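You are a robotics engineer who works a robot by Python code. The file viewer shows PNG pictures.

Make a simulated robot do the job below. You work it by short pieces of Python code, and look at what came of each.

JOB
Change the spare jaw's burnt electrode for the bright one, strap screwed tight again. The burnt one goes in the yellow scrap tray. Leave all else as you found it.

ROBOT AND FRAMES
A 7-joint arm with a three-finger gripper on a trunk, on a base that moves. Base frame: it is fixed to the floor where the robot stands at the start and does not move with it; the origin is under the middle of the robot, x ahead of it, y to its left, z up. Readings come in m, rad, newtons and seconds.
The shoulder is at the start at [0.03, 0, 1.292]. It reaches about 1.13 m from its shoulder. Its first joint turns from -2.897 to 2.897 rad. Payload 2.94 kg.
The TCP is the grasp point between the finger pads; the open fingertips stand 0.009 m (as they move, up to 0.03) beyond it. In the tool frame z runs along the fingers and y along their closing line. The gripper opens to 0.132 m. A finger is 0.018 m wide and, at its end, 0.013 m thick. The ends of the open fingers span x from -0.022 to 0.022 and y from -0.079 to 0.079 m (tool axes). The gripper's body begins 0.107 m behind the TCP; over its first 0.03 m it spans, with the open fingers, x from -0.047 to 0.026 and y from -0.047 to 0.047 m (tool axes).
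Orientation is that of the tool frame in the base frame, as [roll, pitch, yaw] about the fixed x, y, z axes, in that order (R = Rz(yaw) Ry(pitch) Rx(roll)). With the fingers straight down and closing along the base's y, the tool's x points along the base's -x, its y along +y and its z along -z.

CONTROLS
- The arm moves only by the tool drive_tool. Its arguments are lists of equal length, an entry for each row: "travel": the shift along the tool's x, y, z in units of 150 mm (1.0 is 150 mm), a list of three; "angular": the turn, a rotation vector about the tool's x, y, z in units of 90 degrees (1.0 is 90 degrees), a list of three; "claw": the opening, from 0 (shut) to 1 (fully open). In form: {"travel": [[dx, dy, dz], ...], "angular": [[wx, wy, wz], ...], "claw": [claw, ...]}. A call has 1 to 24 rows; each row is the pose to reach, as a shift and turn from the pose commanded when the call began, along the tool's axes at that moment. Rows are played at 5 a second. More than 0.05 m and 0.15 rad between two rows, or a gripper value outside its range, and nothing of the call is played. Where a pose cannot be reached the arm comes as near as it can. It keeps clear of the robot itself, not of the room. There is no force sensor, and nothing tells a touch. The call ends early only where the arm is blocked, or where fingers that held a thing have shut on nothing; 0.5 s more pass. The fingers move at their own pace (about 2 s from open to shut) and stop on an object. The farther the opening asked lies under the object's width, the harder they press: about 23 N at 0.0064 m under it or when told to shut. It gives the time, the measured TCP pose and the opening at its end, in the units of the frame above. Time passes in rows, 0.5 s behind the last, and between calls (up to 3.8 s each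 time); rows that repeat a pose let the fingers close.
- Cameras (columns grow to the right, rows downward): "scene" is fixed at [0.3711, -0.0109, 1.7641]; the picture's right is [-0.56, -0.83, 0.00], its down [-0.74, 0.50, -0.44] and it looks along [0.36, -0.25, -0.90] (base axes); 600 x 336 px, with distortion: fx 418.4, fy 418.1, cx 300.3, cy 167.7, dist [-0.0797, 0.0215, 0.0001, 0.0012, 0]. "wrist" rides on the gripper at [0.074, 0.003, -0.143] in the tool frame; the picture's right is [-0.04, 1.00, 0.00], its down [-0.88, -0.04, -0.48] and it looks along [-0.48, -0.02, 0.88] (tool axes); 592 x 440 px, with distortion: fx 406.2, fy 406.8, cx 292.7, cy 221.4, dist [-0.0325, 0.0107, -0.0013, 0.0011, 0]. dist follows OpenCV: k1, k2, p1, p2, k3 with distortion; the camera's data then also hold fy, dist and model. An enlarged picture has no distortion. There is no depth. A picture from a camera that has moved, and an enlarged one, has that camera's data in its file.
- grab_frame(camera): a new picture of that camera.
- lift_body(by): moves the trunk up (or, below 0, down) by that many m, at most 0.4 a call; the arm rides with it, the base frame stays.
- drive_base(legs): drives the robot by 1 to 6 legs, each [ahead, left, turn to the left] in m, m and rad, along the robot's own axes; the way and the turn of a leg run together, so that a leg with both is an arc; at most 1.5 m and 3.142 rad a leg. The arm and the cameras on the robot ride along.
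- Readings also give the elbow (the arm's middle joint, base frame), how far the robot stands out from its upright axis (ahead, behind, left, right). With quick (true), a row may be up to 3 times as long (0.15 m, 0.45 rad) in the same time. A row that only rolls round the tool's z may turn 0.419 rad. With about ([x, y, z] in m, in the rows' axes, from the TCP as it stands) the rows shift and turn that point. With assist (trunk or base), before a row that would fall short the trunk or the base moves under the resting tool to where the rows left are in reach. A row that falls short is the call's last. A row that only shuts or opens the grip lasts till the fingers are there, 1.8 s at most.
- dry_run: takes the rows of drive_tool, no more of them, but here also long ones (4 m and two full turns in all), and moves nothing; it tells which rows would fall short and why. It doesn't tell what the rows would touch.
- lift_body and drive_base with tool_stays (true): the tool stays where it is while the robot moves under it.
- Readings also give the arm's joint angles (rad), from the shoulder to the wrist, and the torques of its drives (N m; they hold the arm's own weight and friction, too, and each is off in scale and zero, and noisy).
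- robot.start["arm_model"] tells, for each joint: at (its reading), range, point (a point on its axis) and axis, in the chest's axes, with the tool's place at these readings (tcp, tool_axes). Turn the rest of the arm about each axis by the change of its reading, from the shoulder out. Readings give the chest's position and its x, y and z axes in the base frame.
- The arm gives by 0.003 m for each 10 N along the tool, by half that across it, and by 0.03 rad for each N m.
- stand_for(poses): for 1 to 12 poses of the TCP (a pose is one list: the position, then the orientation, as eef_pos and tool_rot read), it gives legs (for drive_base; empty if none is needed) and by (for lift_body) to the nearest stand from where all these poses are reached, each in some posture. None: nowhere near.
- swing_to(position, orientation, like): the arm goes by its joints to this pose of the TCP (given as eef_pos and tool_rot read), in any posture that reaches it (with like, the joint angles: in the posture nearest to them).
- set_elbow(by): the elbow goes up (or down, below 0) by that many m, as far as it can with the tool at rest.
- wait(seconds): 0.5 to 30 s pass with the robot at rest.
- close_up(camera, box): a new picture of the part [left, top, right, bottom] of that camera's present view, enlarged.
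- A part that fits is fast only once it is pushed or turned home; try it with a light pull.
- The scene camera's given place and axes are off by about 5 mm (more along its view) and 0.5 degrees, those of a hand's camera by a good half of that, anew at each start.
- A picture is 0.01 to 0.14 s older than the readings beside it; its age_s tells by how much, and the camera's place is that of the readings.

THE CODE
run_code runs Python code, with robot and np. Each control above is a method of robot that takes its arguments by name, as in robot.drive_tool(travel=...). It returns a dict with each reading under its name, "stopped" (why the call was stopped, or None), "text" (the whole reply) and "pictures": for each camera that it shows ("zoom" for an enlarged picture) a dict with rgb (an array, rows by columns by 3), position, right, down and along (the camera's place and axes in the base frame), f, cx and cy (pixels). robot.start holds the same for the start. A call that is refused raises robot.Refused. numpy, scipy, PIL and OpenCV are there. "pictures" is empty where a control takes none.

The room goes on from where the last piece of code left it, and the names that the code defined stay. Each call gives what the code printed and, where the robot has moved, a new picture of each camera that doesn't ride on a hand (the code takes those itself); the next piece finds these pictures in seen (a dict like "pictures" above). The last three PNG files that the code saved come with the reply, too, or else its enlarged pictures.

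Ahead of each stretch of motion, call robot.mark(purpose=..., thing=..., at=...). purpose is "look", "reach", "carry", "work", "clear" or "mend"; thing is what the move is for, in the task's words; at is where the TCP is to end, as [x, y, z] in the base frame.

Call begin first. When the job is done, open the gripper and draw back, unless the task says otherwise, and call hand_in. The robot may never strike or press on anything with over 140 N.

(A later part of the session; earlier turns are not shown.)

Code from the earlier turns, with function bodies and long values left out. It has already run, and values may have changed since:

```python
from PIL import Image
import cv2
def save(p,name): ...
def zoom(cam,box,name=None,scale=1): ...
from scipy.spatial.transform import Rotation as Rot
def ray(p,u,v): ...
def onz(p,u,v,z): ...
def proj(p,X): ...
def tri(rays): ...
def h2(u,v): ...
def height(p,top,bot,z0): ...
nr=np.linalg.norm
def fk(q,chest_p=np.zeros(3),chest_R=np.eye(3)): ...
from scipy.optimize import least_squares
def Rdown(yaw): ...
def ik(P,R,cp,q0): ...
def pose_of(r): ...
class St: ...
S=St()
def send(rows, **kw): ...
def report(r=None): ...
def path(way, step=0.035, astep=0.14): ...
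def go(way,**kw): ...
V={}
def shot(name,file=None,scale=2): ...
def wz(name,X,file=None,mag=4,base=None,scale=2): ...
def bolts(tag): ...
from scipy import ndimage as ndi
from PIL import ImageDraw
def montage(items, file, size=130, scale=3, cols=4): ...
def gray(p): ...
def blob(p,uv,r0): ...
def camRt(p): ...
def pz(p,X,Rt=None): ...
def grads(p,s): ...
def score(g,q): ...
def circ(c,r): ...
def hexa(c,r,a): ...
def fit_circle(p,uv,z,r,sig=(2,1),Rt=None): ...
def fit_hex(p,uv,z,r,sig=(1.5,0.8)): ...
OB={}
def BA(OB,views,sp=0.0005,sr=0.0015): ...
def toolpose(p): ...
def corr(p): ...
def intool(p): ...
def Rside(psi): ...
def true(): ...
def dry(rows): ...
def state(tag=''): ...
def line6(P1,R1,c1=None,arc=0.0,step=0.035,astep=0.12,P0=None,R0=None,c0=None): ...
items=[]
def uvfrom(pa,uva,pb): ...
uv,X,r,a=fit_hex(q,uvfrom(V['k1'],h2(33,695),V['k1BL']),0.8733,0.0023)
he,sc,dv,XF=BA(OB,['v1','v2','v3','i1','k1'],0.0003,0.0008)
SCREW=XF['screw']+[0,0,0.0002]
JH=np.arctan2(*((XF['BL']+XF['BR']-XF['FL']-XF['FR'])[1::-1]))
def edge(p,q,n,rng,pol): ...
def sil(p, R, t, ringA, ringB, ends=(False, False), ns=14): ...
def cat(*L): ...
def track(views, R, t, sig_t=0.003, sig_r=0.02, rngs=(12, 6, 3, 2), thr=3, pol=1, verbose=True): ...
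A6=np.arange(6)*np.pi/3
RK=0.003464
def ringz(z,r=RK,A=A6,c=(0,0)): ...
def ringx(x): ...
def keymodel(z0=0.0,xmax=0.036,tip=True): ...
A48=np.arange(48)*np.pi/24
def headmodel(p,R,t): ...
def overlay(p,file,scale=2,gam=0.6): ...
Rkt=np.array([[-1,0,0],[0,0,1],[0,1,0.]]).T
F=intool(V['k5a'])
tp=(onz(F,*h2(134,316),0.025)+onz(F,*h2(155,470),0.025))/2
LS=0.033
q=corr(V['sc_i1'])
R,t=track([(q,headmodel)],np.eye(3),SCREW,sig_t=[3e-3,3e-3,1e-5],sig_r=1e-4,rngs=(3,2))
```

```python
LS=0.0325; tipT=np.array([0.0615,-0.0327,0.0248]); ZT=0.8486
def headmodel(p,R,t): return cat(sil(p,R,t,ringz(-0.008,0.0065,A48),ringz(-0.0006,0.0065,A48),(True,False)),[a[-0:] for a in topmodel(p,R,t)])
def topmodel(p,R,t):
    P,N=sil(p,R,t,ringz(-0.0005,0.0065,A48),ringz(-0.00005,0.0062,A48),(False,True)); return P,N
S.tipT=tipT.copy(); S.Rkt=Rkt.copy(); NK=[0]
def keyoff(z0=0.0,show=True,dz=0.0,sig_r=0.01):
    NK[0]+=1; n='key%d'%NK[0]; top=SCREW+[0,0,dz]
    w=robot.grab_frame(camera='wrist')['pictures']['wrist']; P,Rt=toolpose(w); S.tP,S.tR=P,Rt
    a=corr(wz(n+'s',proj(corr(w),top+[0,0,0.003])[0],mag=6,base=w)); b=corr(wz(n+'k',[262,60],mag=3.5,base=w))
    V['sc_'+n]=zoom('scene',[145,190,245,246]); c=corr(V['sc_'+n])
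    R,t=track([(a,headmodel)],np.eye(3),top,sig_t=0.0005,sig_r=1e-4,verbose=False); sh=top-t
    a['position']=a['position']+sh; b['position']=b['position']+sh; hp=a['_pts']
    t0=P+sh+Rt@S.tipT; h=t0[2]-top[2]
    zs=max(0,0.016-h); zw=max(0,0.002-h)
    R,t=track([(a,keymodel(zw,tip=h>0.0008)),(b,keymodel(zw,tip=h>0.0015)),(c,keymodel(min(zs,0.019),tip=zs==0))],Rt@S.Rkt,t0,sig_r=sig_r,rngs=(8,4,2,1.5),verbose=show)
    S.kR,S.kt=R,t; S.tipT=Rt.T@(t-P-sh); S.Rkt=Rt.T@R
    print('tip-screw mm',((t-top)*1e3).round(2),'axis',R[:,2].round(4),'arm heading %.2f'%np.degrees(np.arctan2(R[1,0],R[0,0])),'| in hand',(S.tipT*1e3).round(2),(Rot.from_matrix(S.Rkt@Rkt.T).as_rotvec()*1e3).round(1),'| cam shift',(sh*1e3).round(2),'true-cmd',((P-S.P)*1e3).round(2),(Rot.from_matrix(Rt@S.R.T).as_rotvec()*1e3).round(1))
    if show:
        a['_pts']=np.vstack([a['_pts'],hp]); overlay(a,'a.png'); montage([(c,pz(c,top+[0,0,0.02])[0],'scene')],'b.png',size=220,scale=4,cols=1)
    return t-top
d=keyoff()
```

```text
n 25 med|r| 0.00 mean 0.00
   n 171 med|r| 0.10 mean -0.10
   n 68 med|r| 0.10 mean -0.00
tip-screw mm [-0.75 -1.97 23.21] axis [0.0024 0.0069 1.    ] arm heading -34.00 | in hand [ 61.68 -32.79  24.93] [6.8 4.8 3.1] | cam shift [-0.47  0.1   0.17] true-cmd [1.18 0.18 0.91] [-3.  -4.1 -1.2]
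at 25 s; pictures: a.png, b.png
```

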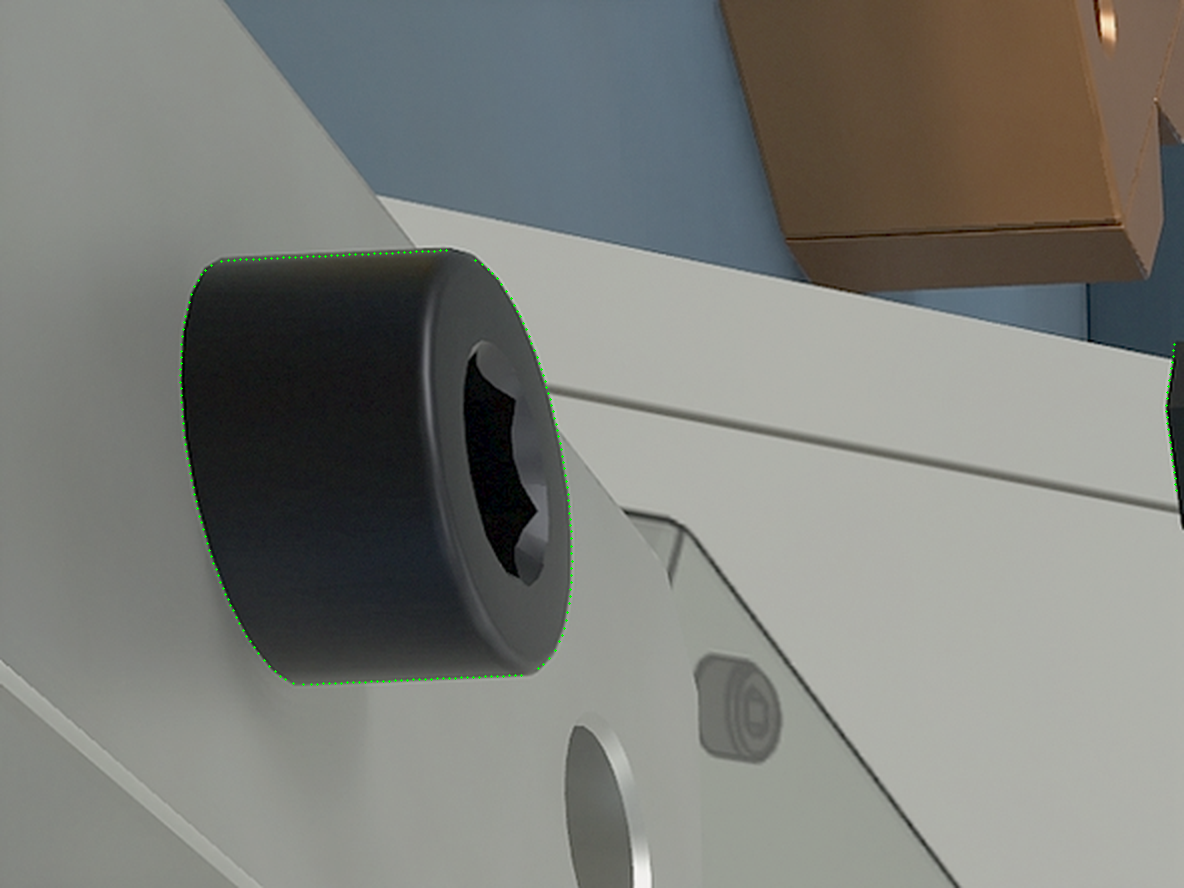

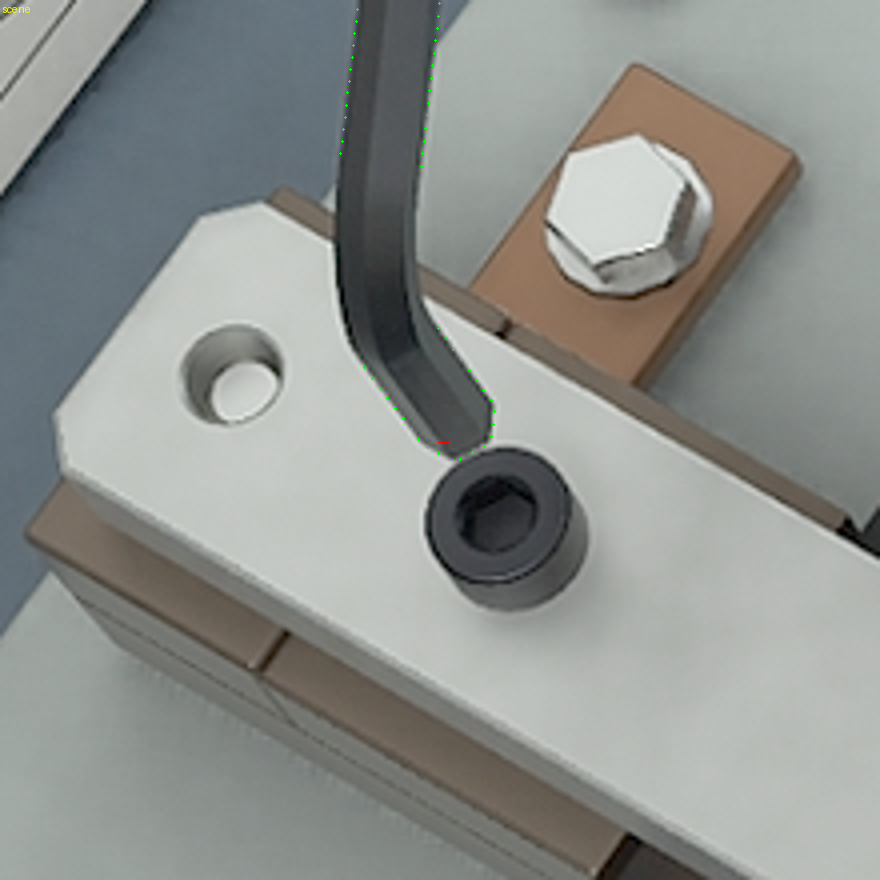

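```python
def keymove(dt,rv=(0,0,0),n=None,step=0.008):
    # shift the key's tip by dt and turn the hand about the tip by rv
    dt=np.array(dt,float); rv=np.array(rv,float); tip=S.P+S.R@S.tipT
    n=n or int(max(1,np.ceil(nr(dt)/step),np.ceil(nr(rv)/0.05)))
    rows=[]
    for s in np.linspace(0,1,n+1)[1:]:
        R=Rot.from_rotvec(rv*s).as_matrix()@S.R; rows.append((tip+dt*s-R@S.tipT,R,S.claw))
    r=send(rows); report(); return r
keymove(np.array([0,0,0.0025])-d,rv=np.cross(S.kR[:,2],[0,0,1])*0.7)
d=keyoff()
```

```text
t 26.3 pos [ 0.7712 -0.0377  0.9612] dP mm [0.2983 2.0668 2.1889] dR [-0.0084 -0.0032  0.0013] w 0.0072 
  q [0.541, 0.661, 1.33, 0.81, 1.623, 1.553, -1.241] tq [0.37, -23.8, -12.02, -5.7, 0.95, 1.85, -0.25] chest [0.1618, -0.0018, 1.2921]
   n 111 med|r| 0.11 mean 0.01
   n 170 med|r| 0.10 mean 0.00
   n 46 med|r| 0.38 mean -0.06
tip-screw mm [0.41 0.45 2.09] axis [-0.0014 -0.0011  1.    ] arm heading -35.18 | in hand [ 61.7  -32.73  24.69] [ -2.7 -18.1   4.6] | cam shift [ 0.44  0.1  -0.97] true-cmd [1.02 1.07 1.82] [-8.6 -2.   0.9]
at 26 s; pictures: scene, a.png, b.png
```

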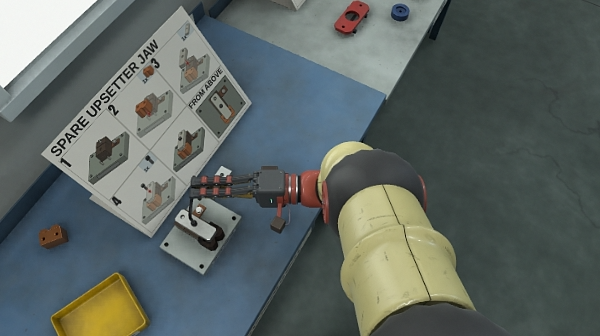

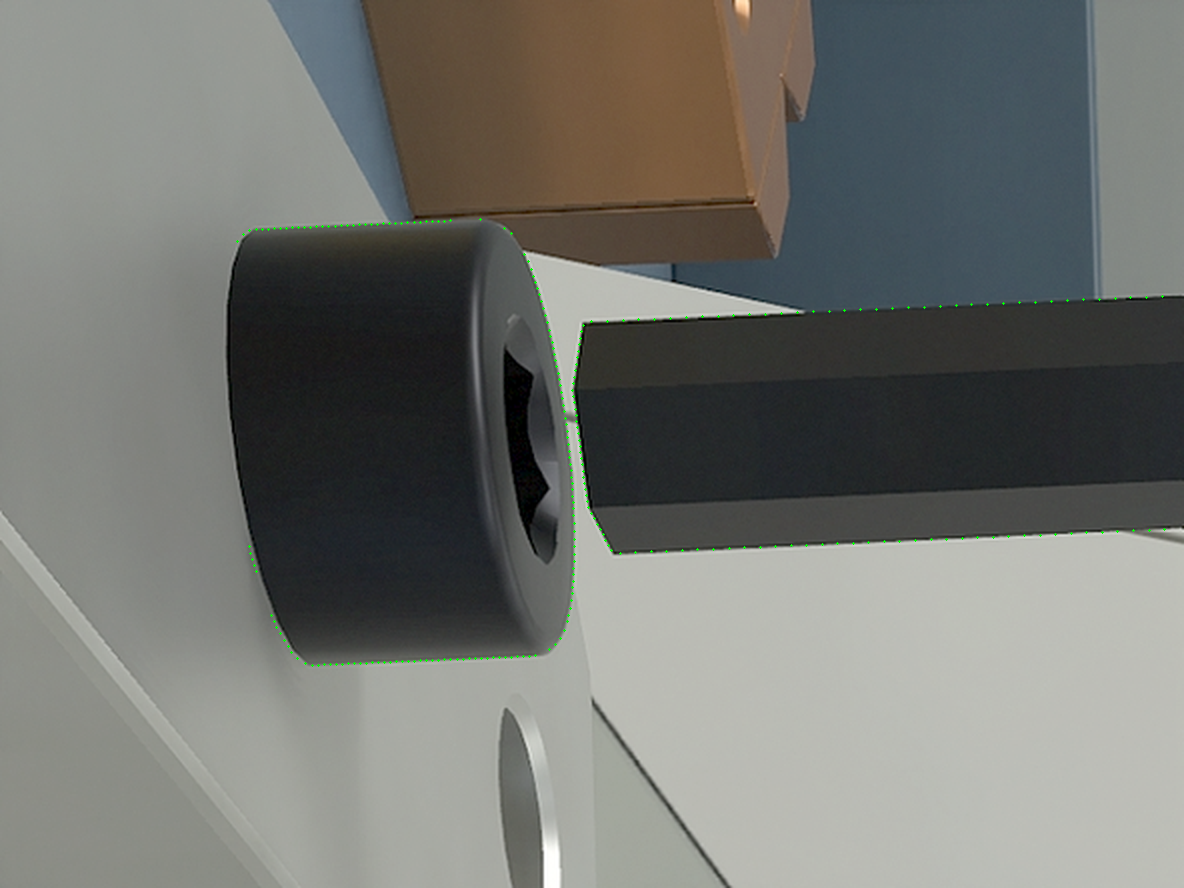

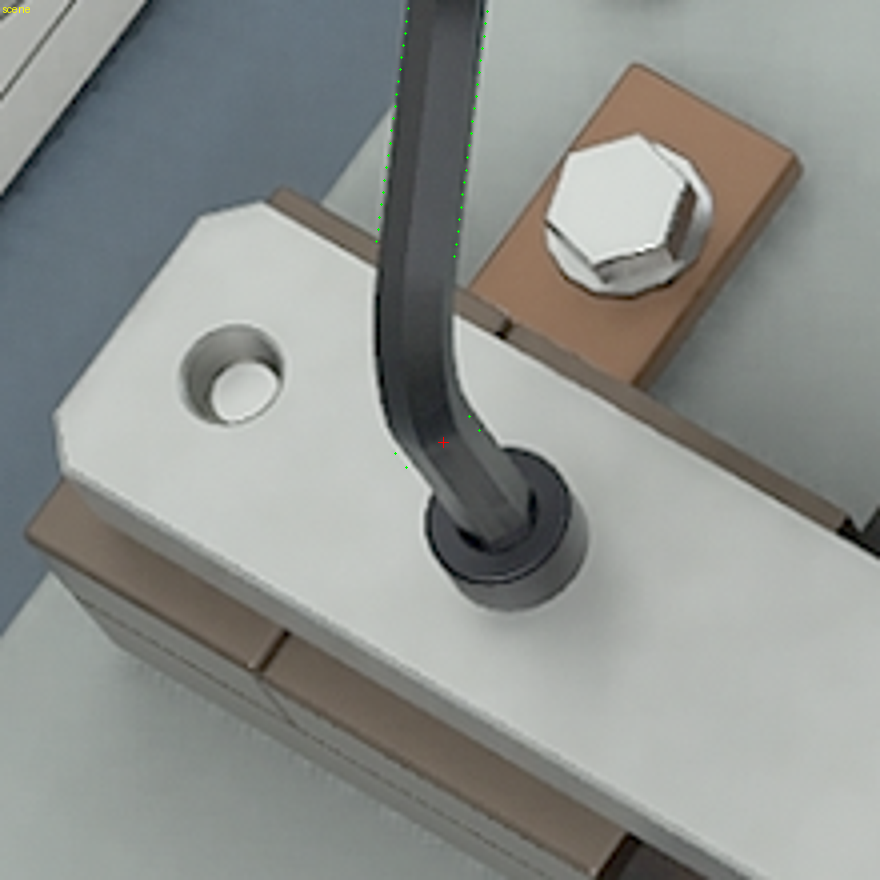

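```python
def slide(c,model,R,t,dirv,rngs=(4,2,1.5)):
    s=0
    for rng in rngs:
        P,N=model(c,R,t+s*dirv); q=pz(c,P@R.T+t+s*dirv); e,st=edge(c,q,N,rng,1); k=st>8
        J=((pz(c,P@R.T+t+(s+1e-4)*dirv)-q)*N).sum(1)/1e-4; r=((e-q)*N).sum(1); k&=np.abs(J)>800
        if (k&(J>0)).sum()<3 or (k&(J<0)).sum()<3: return None
        s+=(np.median((r/J)[k&(J>0)])+np.median((r/J)[k&(J<0)]))/2
    c['_pts']=pz(c,P@R.T+t+s*dirv)[k]; return s
def keyoff(show=True,dz=0.0,sig_r=(0.004,0.004,0.002)):
    NK[0]+=1; n='key%d'%NK[0]; top=SCREW+[0,0,dz]
    w=robot.grab_frame(camera='wrist')['pictures']['wrist']; P,Rt=toolpose(w); S.tP,S.tR=P,Rt
    a=corr(wz(n+'s',proj(corr(w),top+[0,0,0.003])[0],mag=6,base=w)); b=corr(wz(n+'k',[262,60],mag=3.5,base=w))
    V['sc_'+n]=zoom('scene',[145,190,245,246]); c=corr(V['sc_'+n])
    R,t=track([(a,headmodel)],np.eye(3),top,sig_t=0.001,sig_r=1e-4,rngs=(35,20,8,3,2),thr=6,verbose=show); sh=top-t
    a['position']=a['position']+sh; b['position']=b['position']+sh; hp=a['_pts']
    t0=P+sh+Rt@S.tipT; h=t0[2]-top[2]
    zs=max(0,0.016-h); zw=max(0,0.002-h)
    R,t=track([(a,keymodel(zw,tip=h>0.0008)),(b,keymodel(zw,tip=h>0.0015))],Rt@S.Rkt,t0,sig_t=0.0005,sig_r=np.array(sig_r),rngs=(10,4,2,1.5),verbose=show)
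    dv_=t-a['position']; dv_/=nr(dv_); s=slide(c,keymodel(min(zs,0.019),tip=zs==0),R,t,dv_)
    S.tipT=Rt.T@(t-P-sh); S.Rkt=Rt.T@R
    print('wrist only',((t-top)*1e3).round(2),'scene slide',None if s is None else round(s*1e3,2))
    t=t+(s or 0)*dv_; S.kR,S.kt=R,t
    print('tip-screw mm',((t-top)*1e3).round(2),'axis',R[:,2].round(4),'arm heading %.2f'%np.degrees(np.arctan2(R[1,0],R[0,0])),'| in hand',(S.tipT*1e3).round(2),(Rot.from_matrix(S.Rkt@Rkt.T).as_rotvec()*1e3).round(1),'| cam shift',(sh*1e3).round(2),'true-cmd',((P+sh-S.P)*1e3).round(2),(Rot.from_matrix(Rt@S.R.T).as_rotvec()*1e3).round(1))
    if show:
        a['_pts']=np.vstack([a['_pts'],hp]); overlay(a,'a.png'); montage([(c,pz(c,top+[0,0,0.02])[0],'scene')],'b.png',size=220,scale=4,cols=1)
    return t-top
S.Rkt=Rot.from_rotvec([0.002,0,0.004]).as_matrix()@Rkt
d=keyoff()
```

```text
n 193 med|r| 0.20 mean 0.03
   n 111 med|r| 0.10 mean -0.09
   n 171 med|r| 0.10 mean -0.10
wrist only [-0.5  -0.63  2.35] scene slide 0.59
tip-screw mm [-0.14 -0.18  2.23] axis [0.0034 0.0066 1.    ] arm heading -34.21 | in hand [ 61.69 -32.75  24.72] [ 6.3 -1.1  4.3] | cam shift [-0.5  -0.99 -0.69] true-cmd [0.52 0.07 1.14] [-8.6 -2.   0.9]
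at 26 s; pictures: a.png, b.png
```

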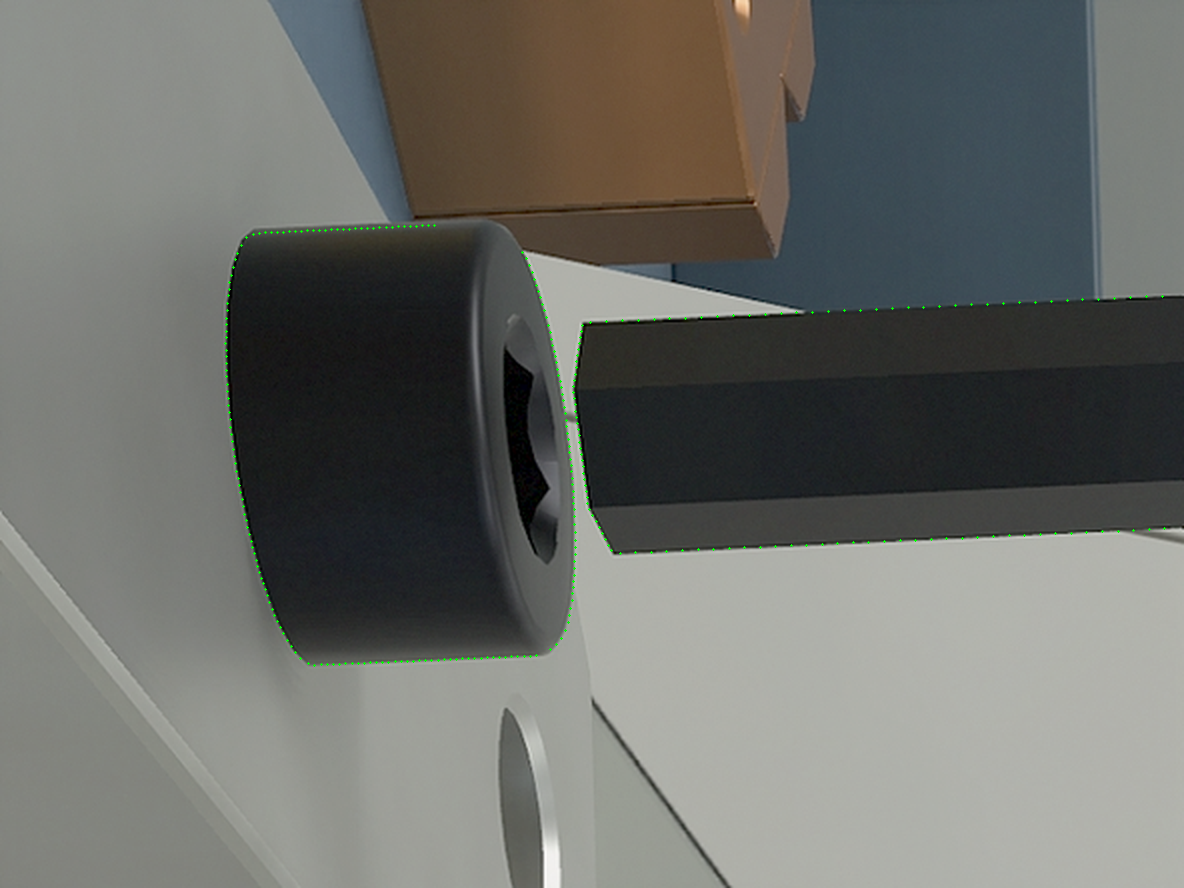

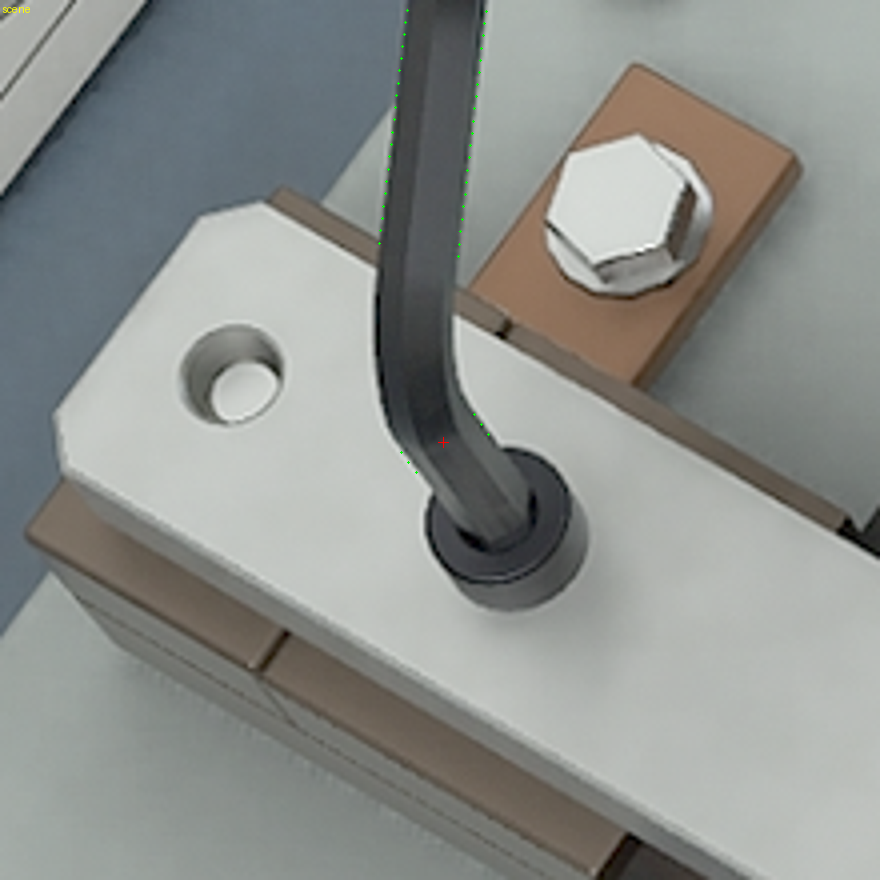

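```python
keymove([0.00014,0.00018,-0.0048],n=3)
d=keyoff()
```

```text
t 27.9 pos [ 0.7707 -0.0374  0.9564] dP mm [-0.3417  2.1868  2.1889] dR [-0.0012 -0.0069  0.0003] w 0.0072 
  q [0.541, 0.684, 1.325, 0.798, 1.627, 1.562, -1.246] tq [0.68, -23.65, -11.6, -5.59, 0.81, 2.02, -0.24] chest [0.1619, -0.0018, 1.2921]
   n 146 med|r| 0.11 mean -0.00
   n 84 med|r| 0.10 mean 0.00
   n 150 med|r| 0.10 mean 0.00
wrist only [ 0.25  0.29 -2.49] scene slide -0.48
tip-screw mm [-0.05 -0.08 -2.4 ] axis [-0.0015 -0.0003  1.    ] arm heading -34.34 | in hand [ 61.71 -32.76  24.5 ] [ 6.4 -1.2  3.8] | cam shift [ 0.44 -0.23 -0.06] true-cmd [1.   0.66 0.87] [-1.4 -6.6 -1.3]
at 28 s; pictures: scene, a.png, b.png
```

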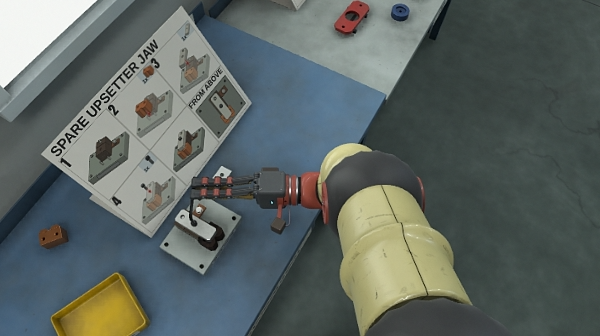

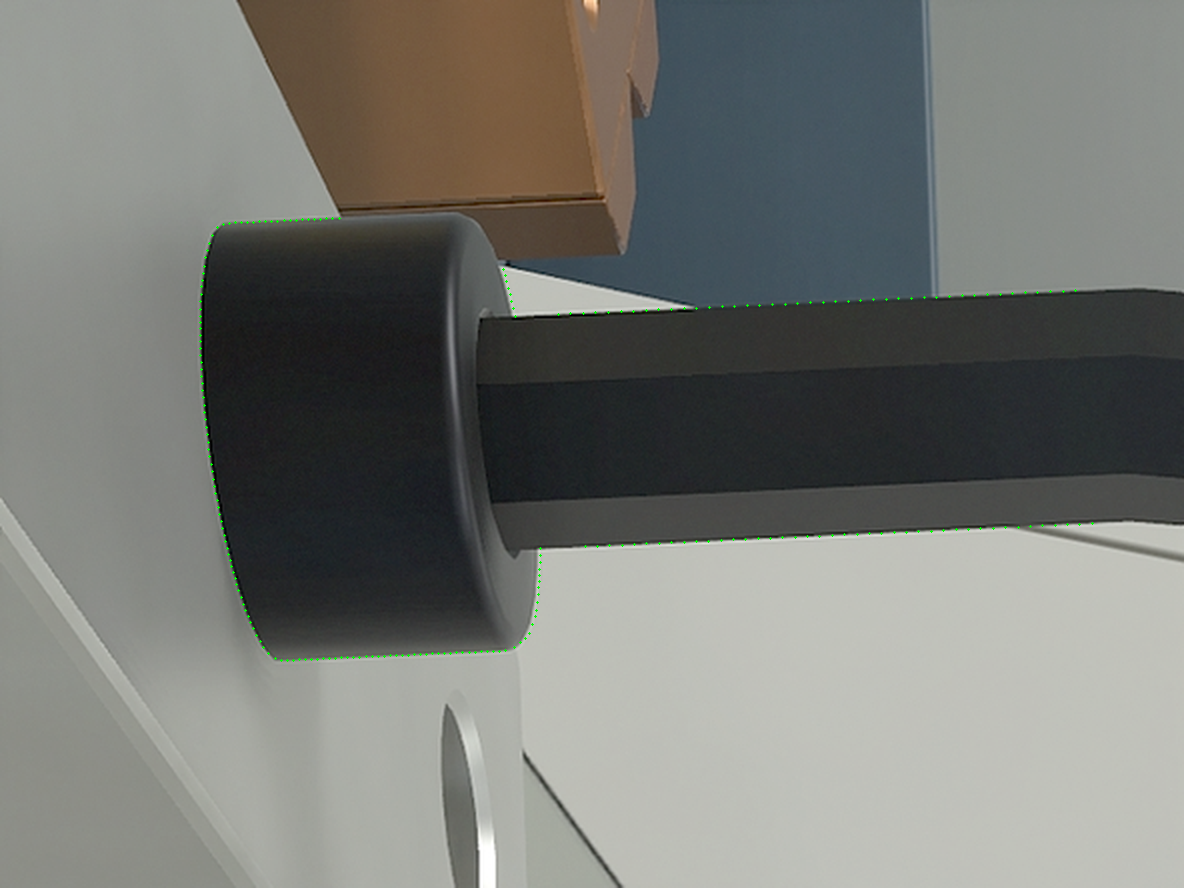

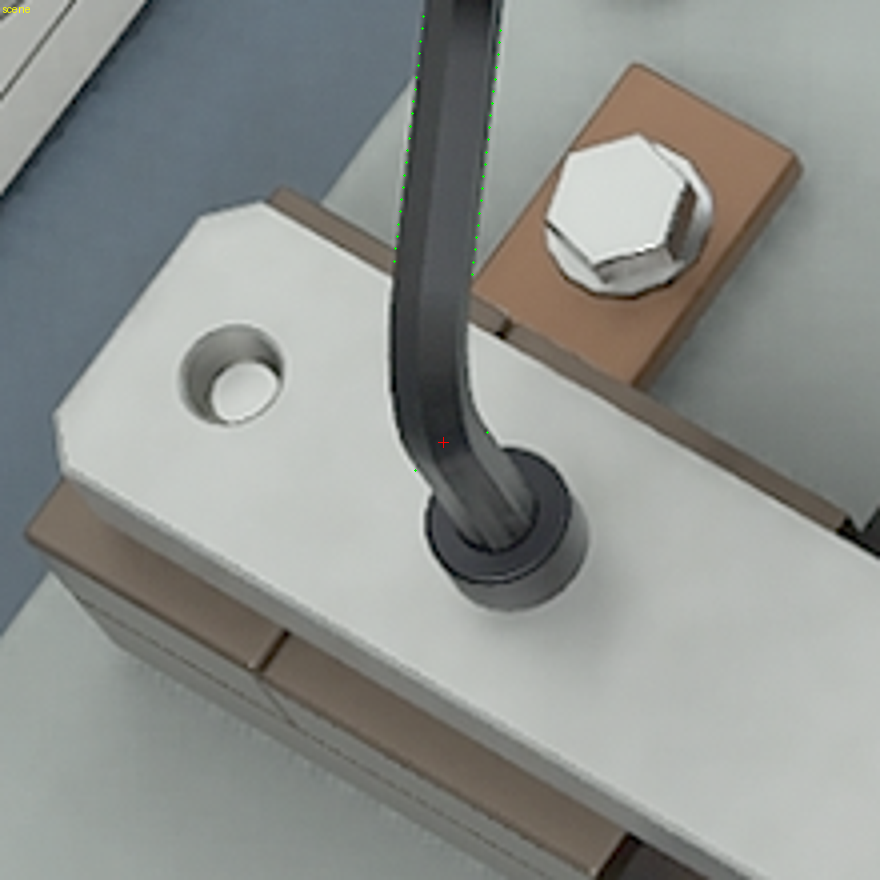

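```python
keymove([0,0,-0.0024],n=1)
d=keyoff(show=False)
Rn=Rot.from_rotvec([0,0,np.radians(45)]).as_matrix()@S.R
robot.mark(purpose='work',thing='strap screw',at=(S.P+S.R@S.tipT-Rn@S.tipT).tolist())
keymove([0,0,0],rv=[0,0,np.radians(9)],n=4)
d=keyoff(sig_r=(0.02,0.02,0.02))
```

```text
t 28.5 pos [ 0.7699 -0.0383  0.9538] dP mm [-1.1417  1.2868  1.9889] dR [ 0.0016 -0.0063 -0.0007] w 0.0072 
  q [0.541, 0.689, 1.325, 0.796, 1.628, 1.564, -1.248] tq [0.03, -23.66, -11.05, -5.24, 0.47, 1.87, -0.2] chest [0.1621, -0.0019, 1.2921]
wrist only [ 0.22  0.49 -4.14] scene slide -0.52
tip-screw mm [-0.1   0.1  -4.04] axis [-0.0026 -0.0016  1.    ] arm heading -34.40 | in hand [ 61.7  -32.78  24.42] [ 6.6 -1.3  3.5] | cam shift [ 0.69 -1.01 -0.19] true-cmd [0.92 0.85 1.59] [ 0.1 -7.6 -2.2]
t 29.5 pos [ 0.7781 -0.0313  0.9545] dP mm [-1.0931  1.7813  2.6889] dR [-0.0033 -0.0044  0.0002] w 0.0072 
  q [0.524, 0.777, 1.234, 0.717, 1.497, 1.607, -1.166] tq [-1.85, -23.22, -10.51, -5.37, 0.15, 1.63, -0.32] chest [0.1641, -0.0016, 1.2918]
   n 152 med|r| 0.10 mean 0.00
   n 64 med|r| 0.10 mean 0.06
   n 124 med|r| 0.10 mean -0.00
wrist only [-0.05 -0.04 -3.99] scene slide -0.22
tip-screw mm [-0.16 -0.23 -3.95] axis [0.0015 0.0093 1.    ] arm heading -25.58 | in hand [ 61.63 -32.89  24.6 ] [13.  -4.5  1.7] | cam shift [ 1.74 -0.51 -0.72] true-cmd [0.62 0.29 1.96] [-3.3 -4.8 -2.1]
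at 30 s; pictures: scene, a.png, b.png
```

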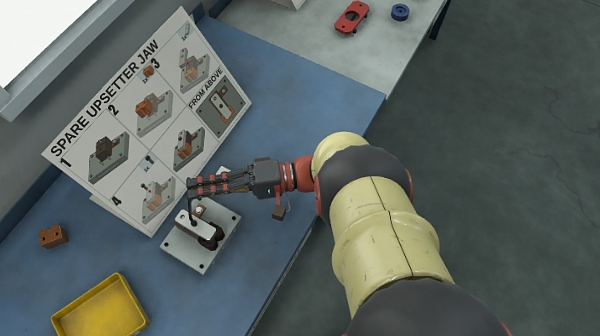

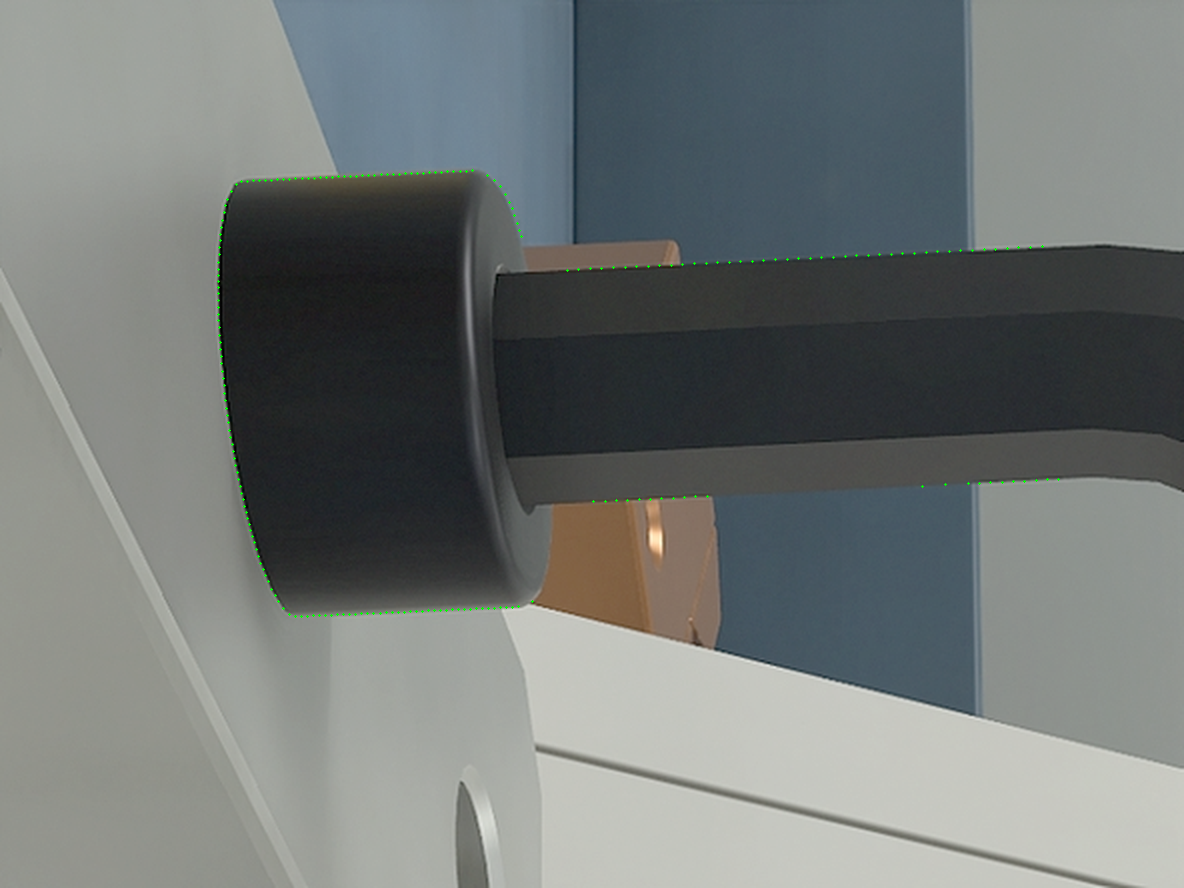

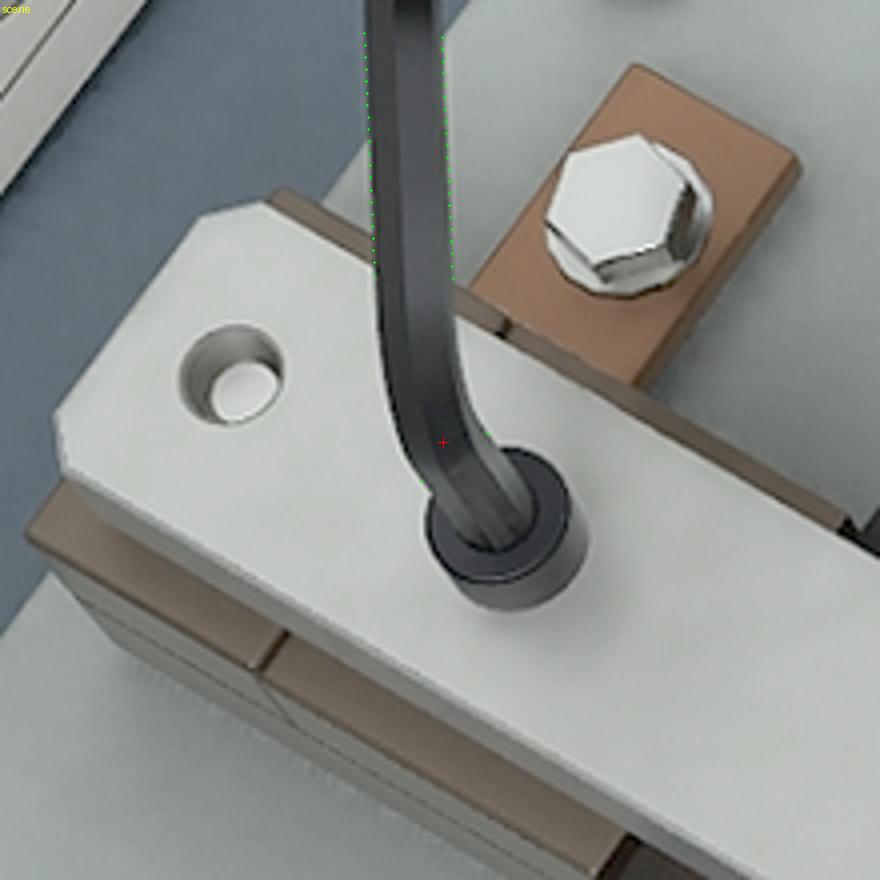

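```python
keymove([0,0,0.0002],rv=[0,0,np.radians(14)],n=5)
d=keyoff(sig_r=(0.02,0.02,0.02))
shot('i2','c.png')
```

```text
t 31.0 pos [ 0.7887 -0.0185  0.956 ] dP mm [-0.9214  2.1861  3.9889] dR [-0.0043 -0.0056 -0.0021] w 0.0072 
  q [0.475, 0.937, 1.077, 0.586, 1.332, 1.714, -1.056] tq [-0.99, -26.38, -12.42, -6.53, 0.43, 2.31, -0.05] chest [0.1646, -0.0015, 1.2917]
   n 172 med|r| 0.21 mean 0.01
   n 60 med|r| 0.10 mean 0.09
   n 123 med|r| 0.10 mean -0.01
wrist only [-0.02  0.05 -3.98] scene slide 0.26
tip-screw mm [ 0.05  0.3  -4.03] axis [-0.0007  0.0169  0.9999] arm heading -12.09 | in hand [ 61.56 -32.95  24.25] [ 19.  -12.6   0.6] | cam shift [-0.82  0.28 -0.32] true-cmd [0.62 0.67 1.89] [-3.6 -5.6 -3. ]
at 31 s; pictures: scene, a.png, b.png, c.png
```

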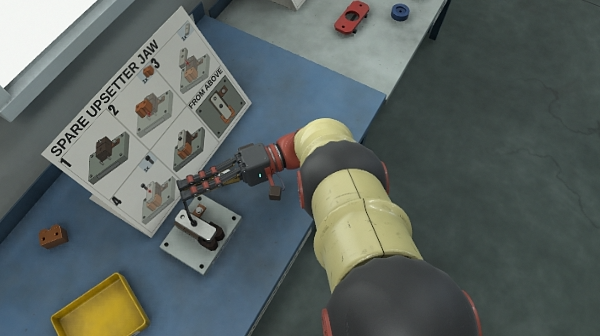

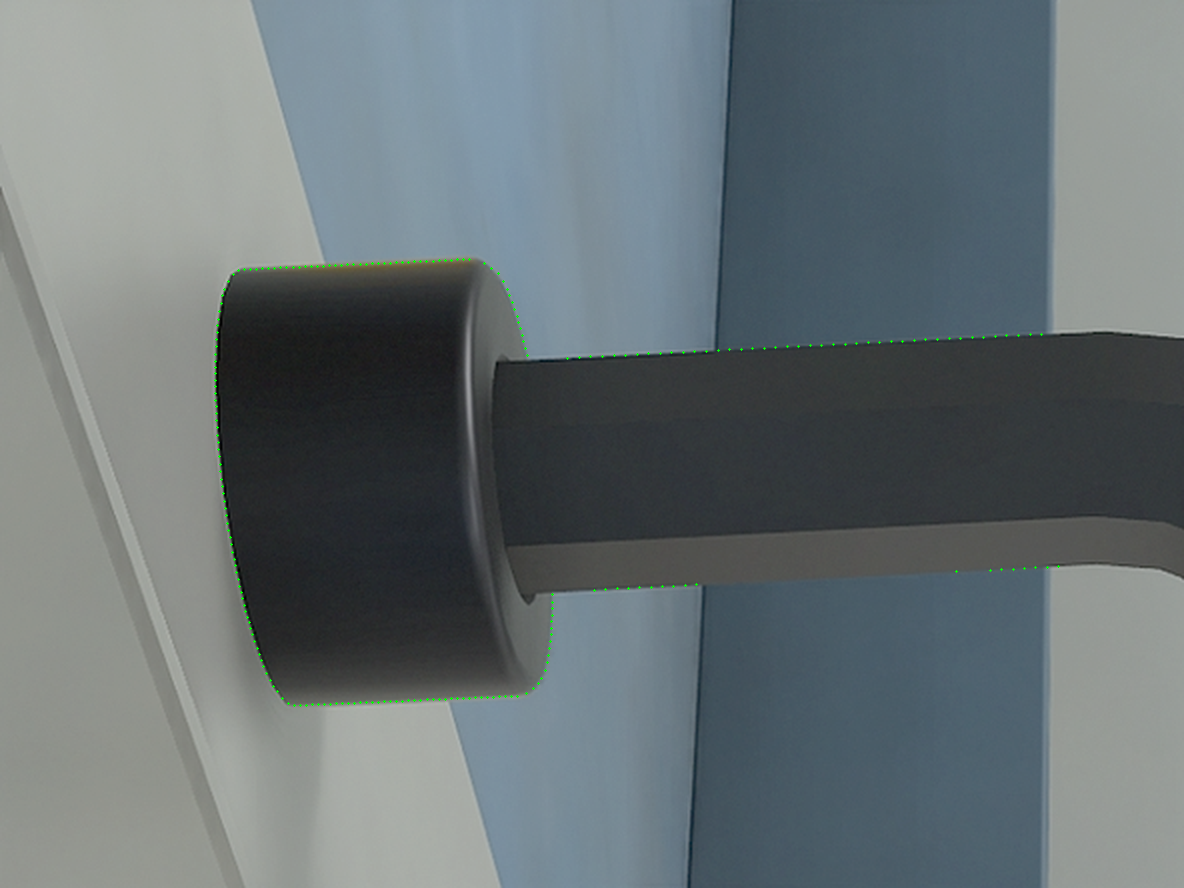

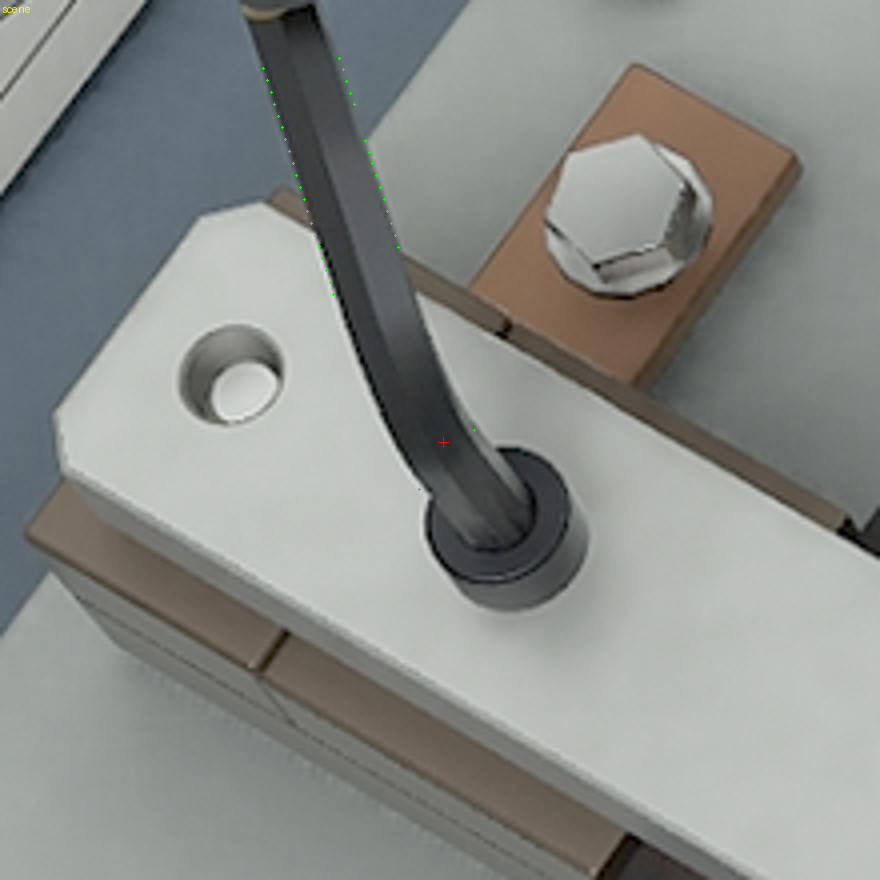

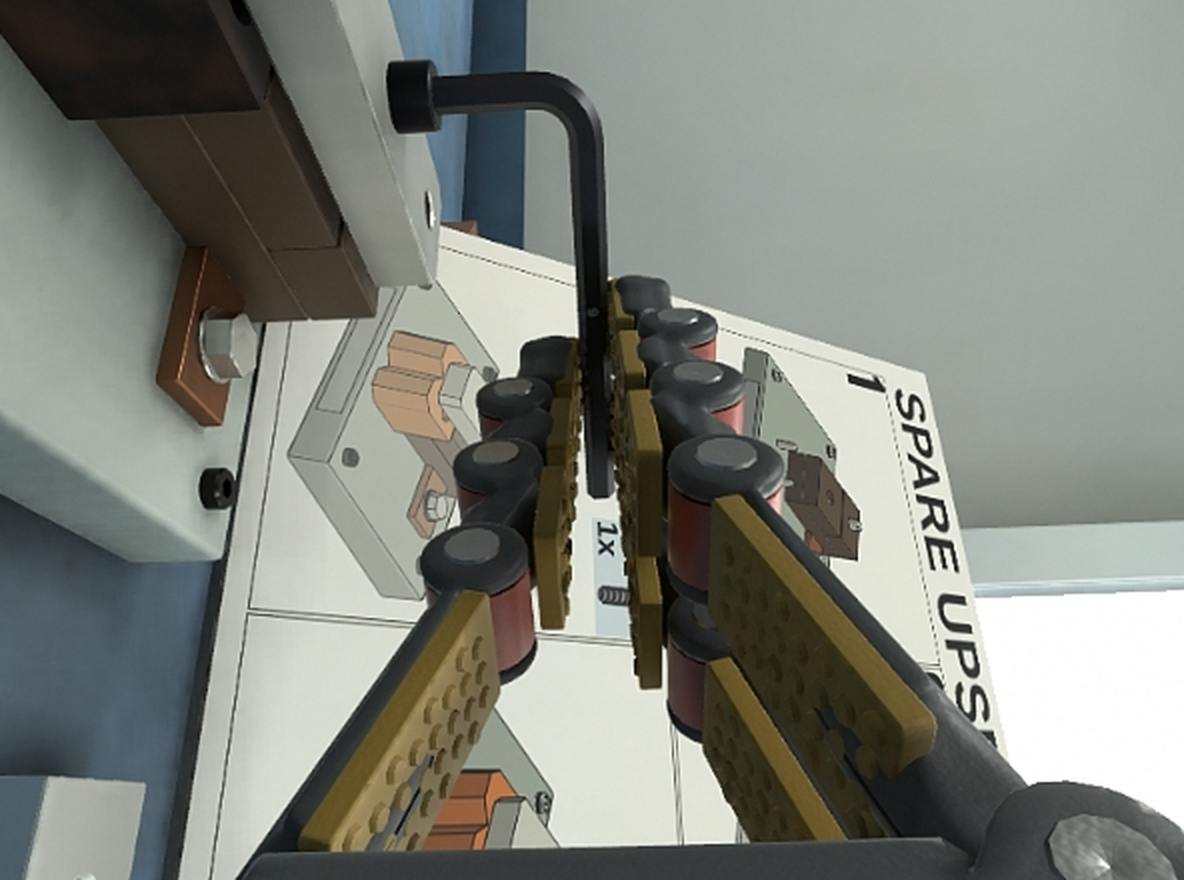

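```python
keymove([0,0,0.0002],rv=[0,0,np.radians(22)],n=6)
d=keyoff(sig_r=(0.02,0.02,0.02))
shot('i3','c.png')
```

```text
t 32.7 pos [0.798  0.0054 0.9555] dP mm [-1.0192  2.6077  3.2889] dR [-0.0031 -0.006   0.0041] w 0.0072 
  q [0.374, 1.225, 0.787, 0.384, 1.134, 1.943, -0.92] tq [-0.28, -28.59, -12.74, -6.96, 0.68, 1.92, -0.19] chest [0.1653, -0.0016, 1.2904]
   n 174 med|r| 0.11 mean 0.00
   n 74 med|r| 0.10 mean 0.00
   n 143 med|r| 0.10 mean 0.00
wrist only [-0.11  0.74 -3.73] scene slide -0.34
tip-screw mm [-0.08  0.41 -3.66] axis [-0.006   0.0211  0.9998] arm heading 9.99 | in hand [ 61.59 -32.81  24.26] [ 24.2 -16.1   2.8] | cam shift [-0.54  0.55 -0.68] true-cmd [0.65 1.58 1.81] [-1.4 -6.7  1.9]
at 33 s; pictures: scene, a.png, b.png, c.png
```

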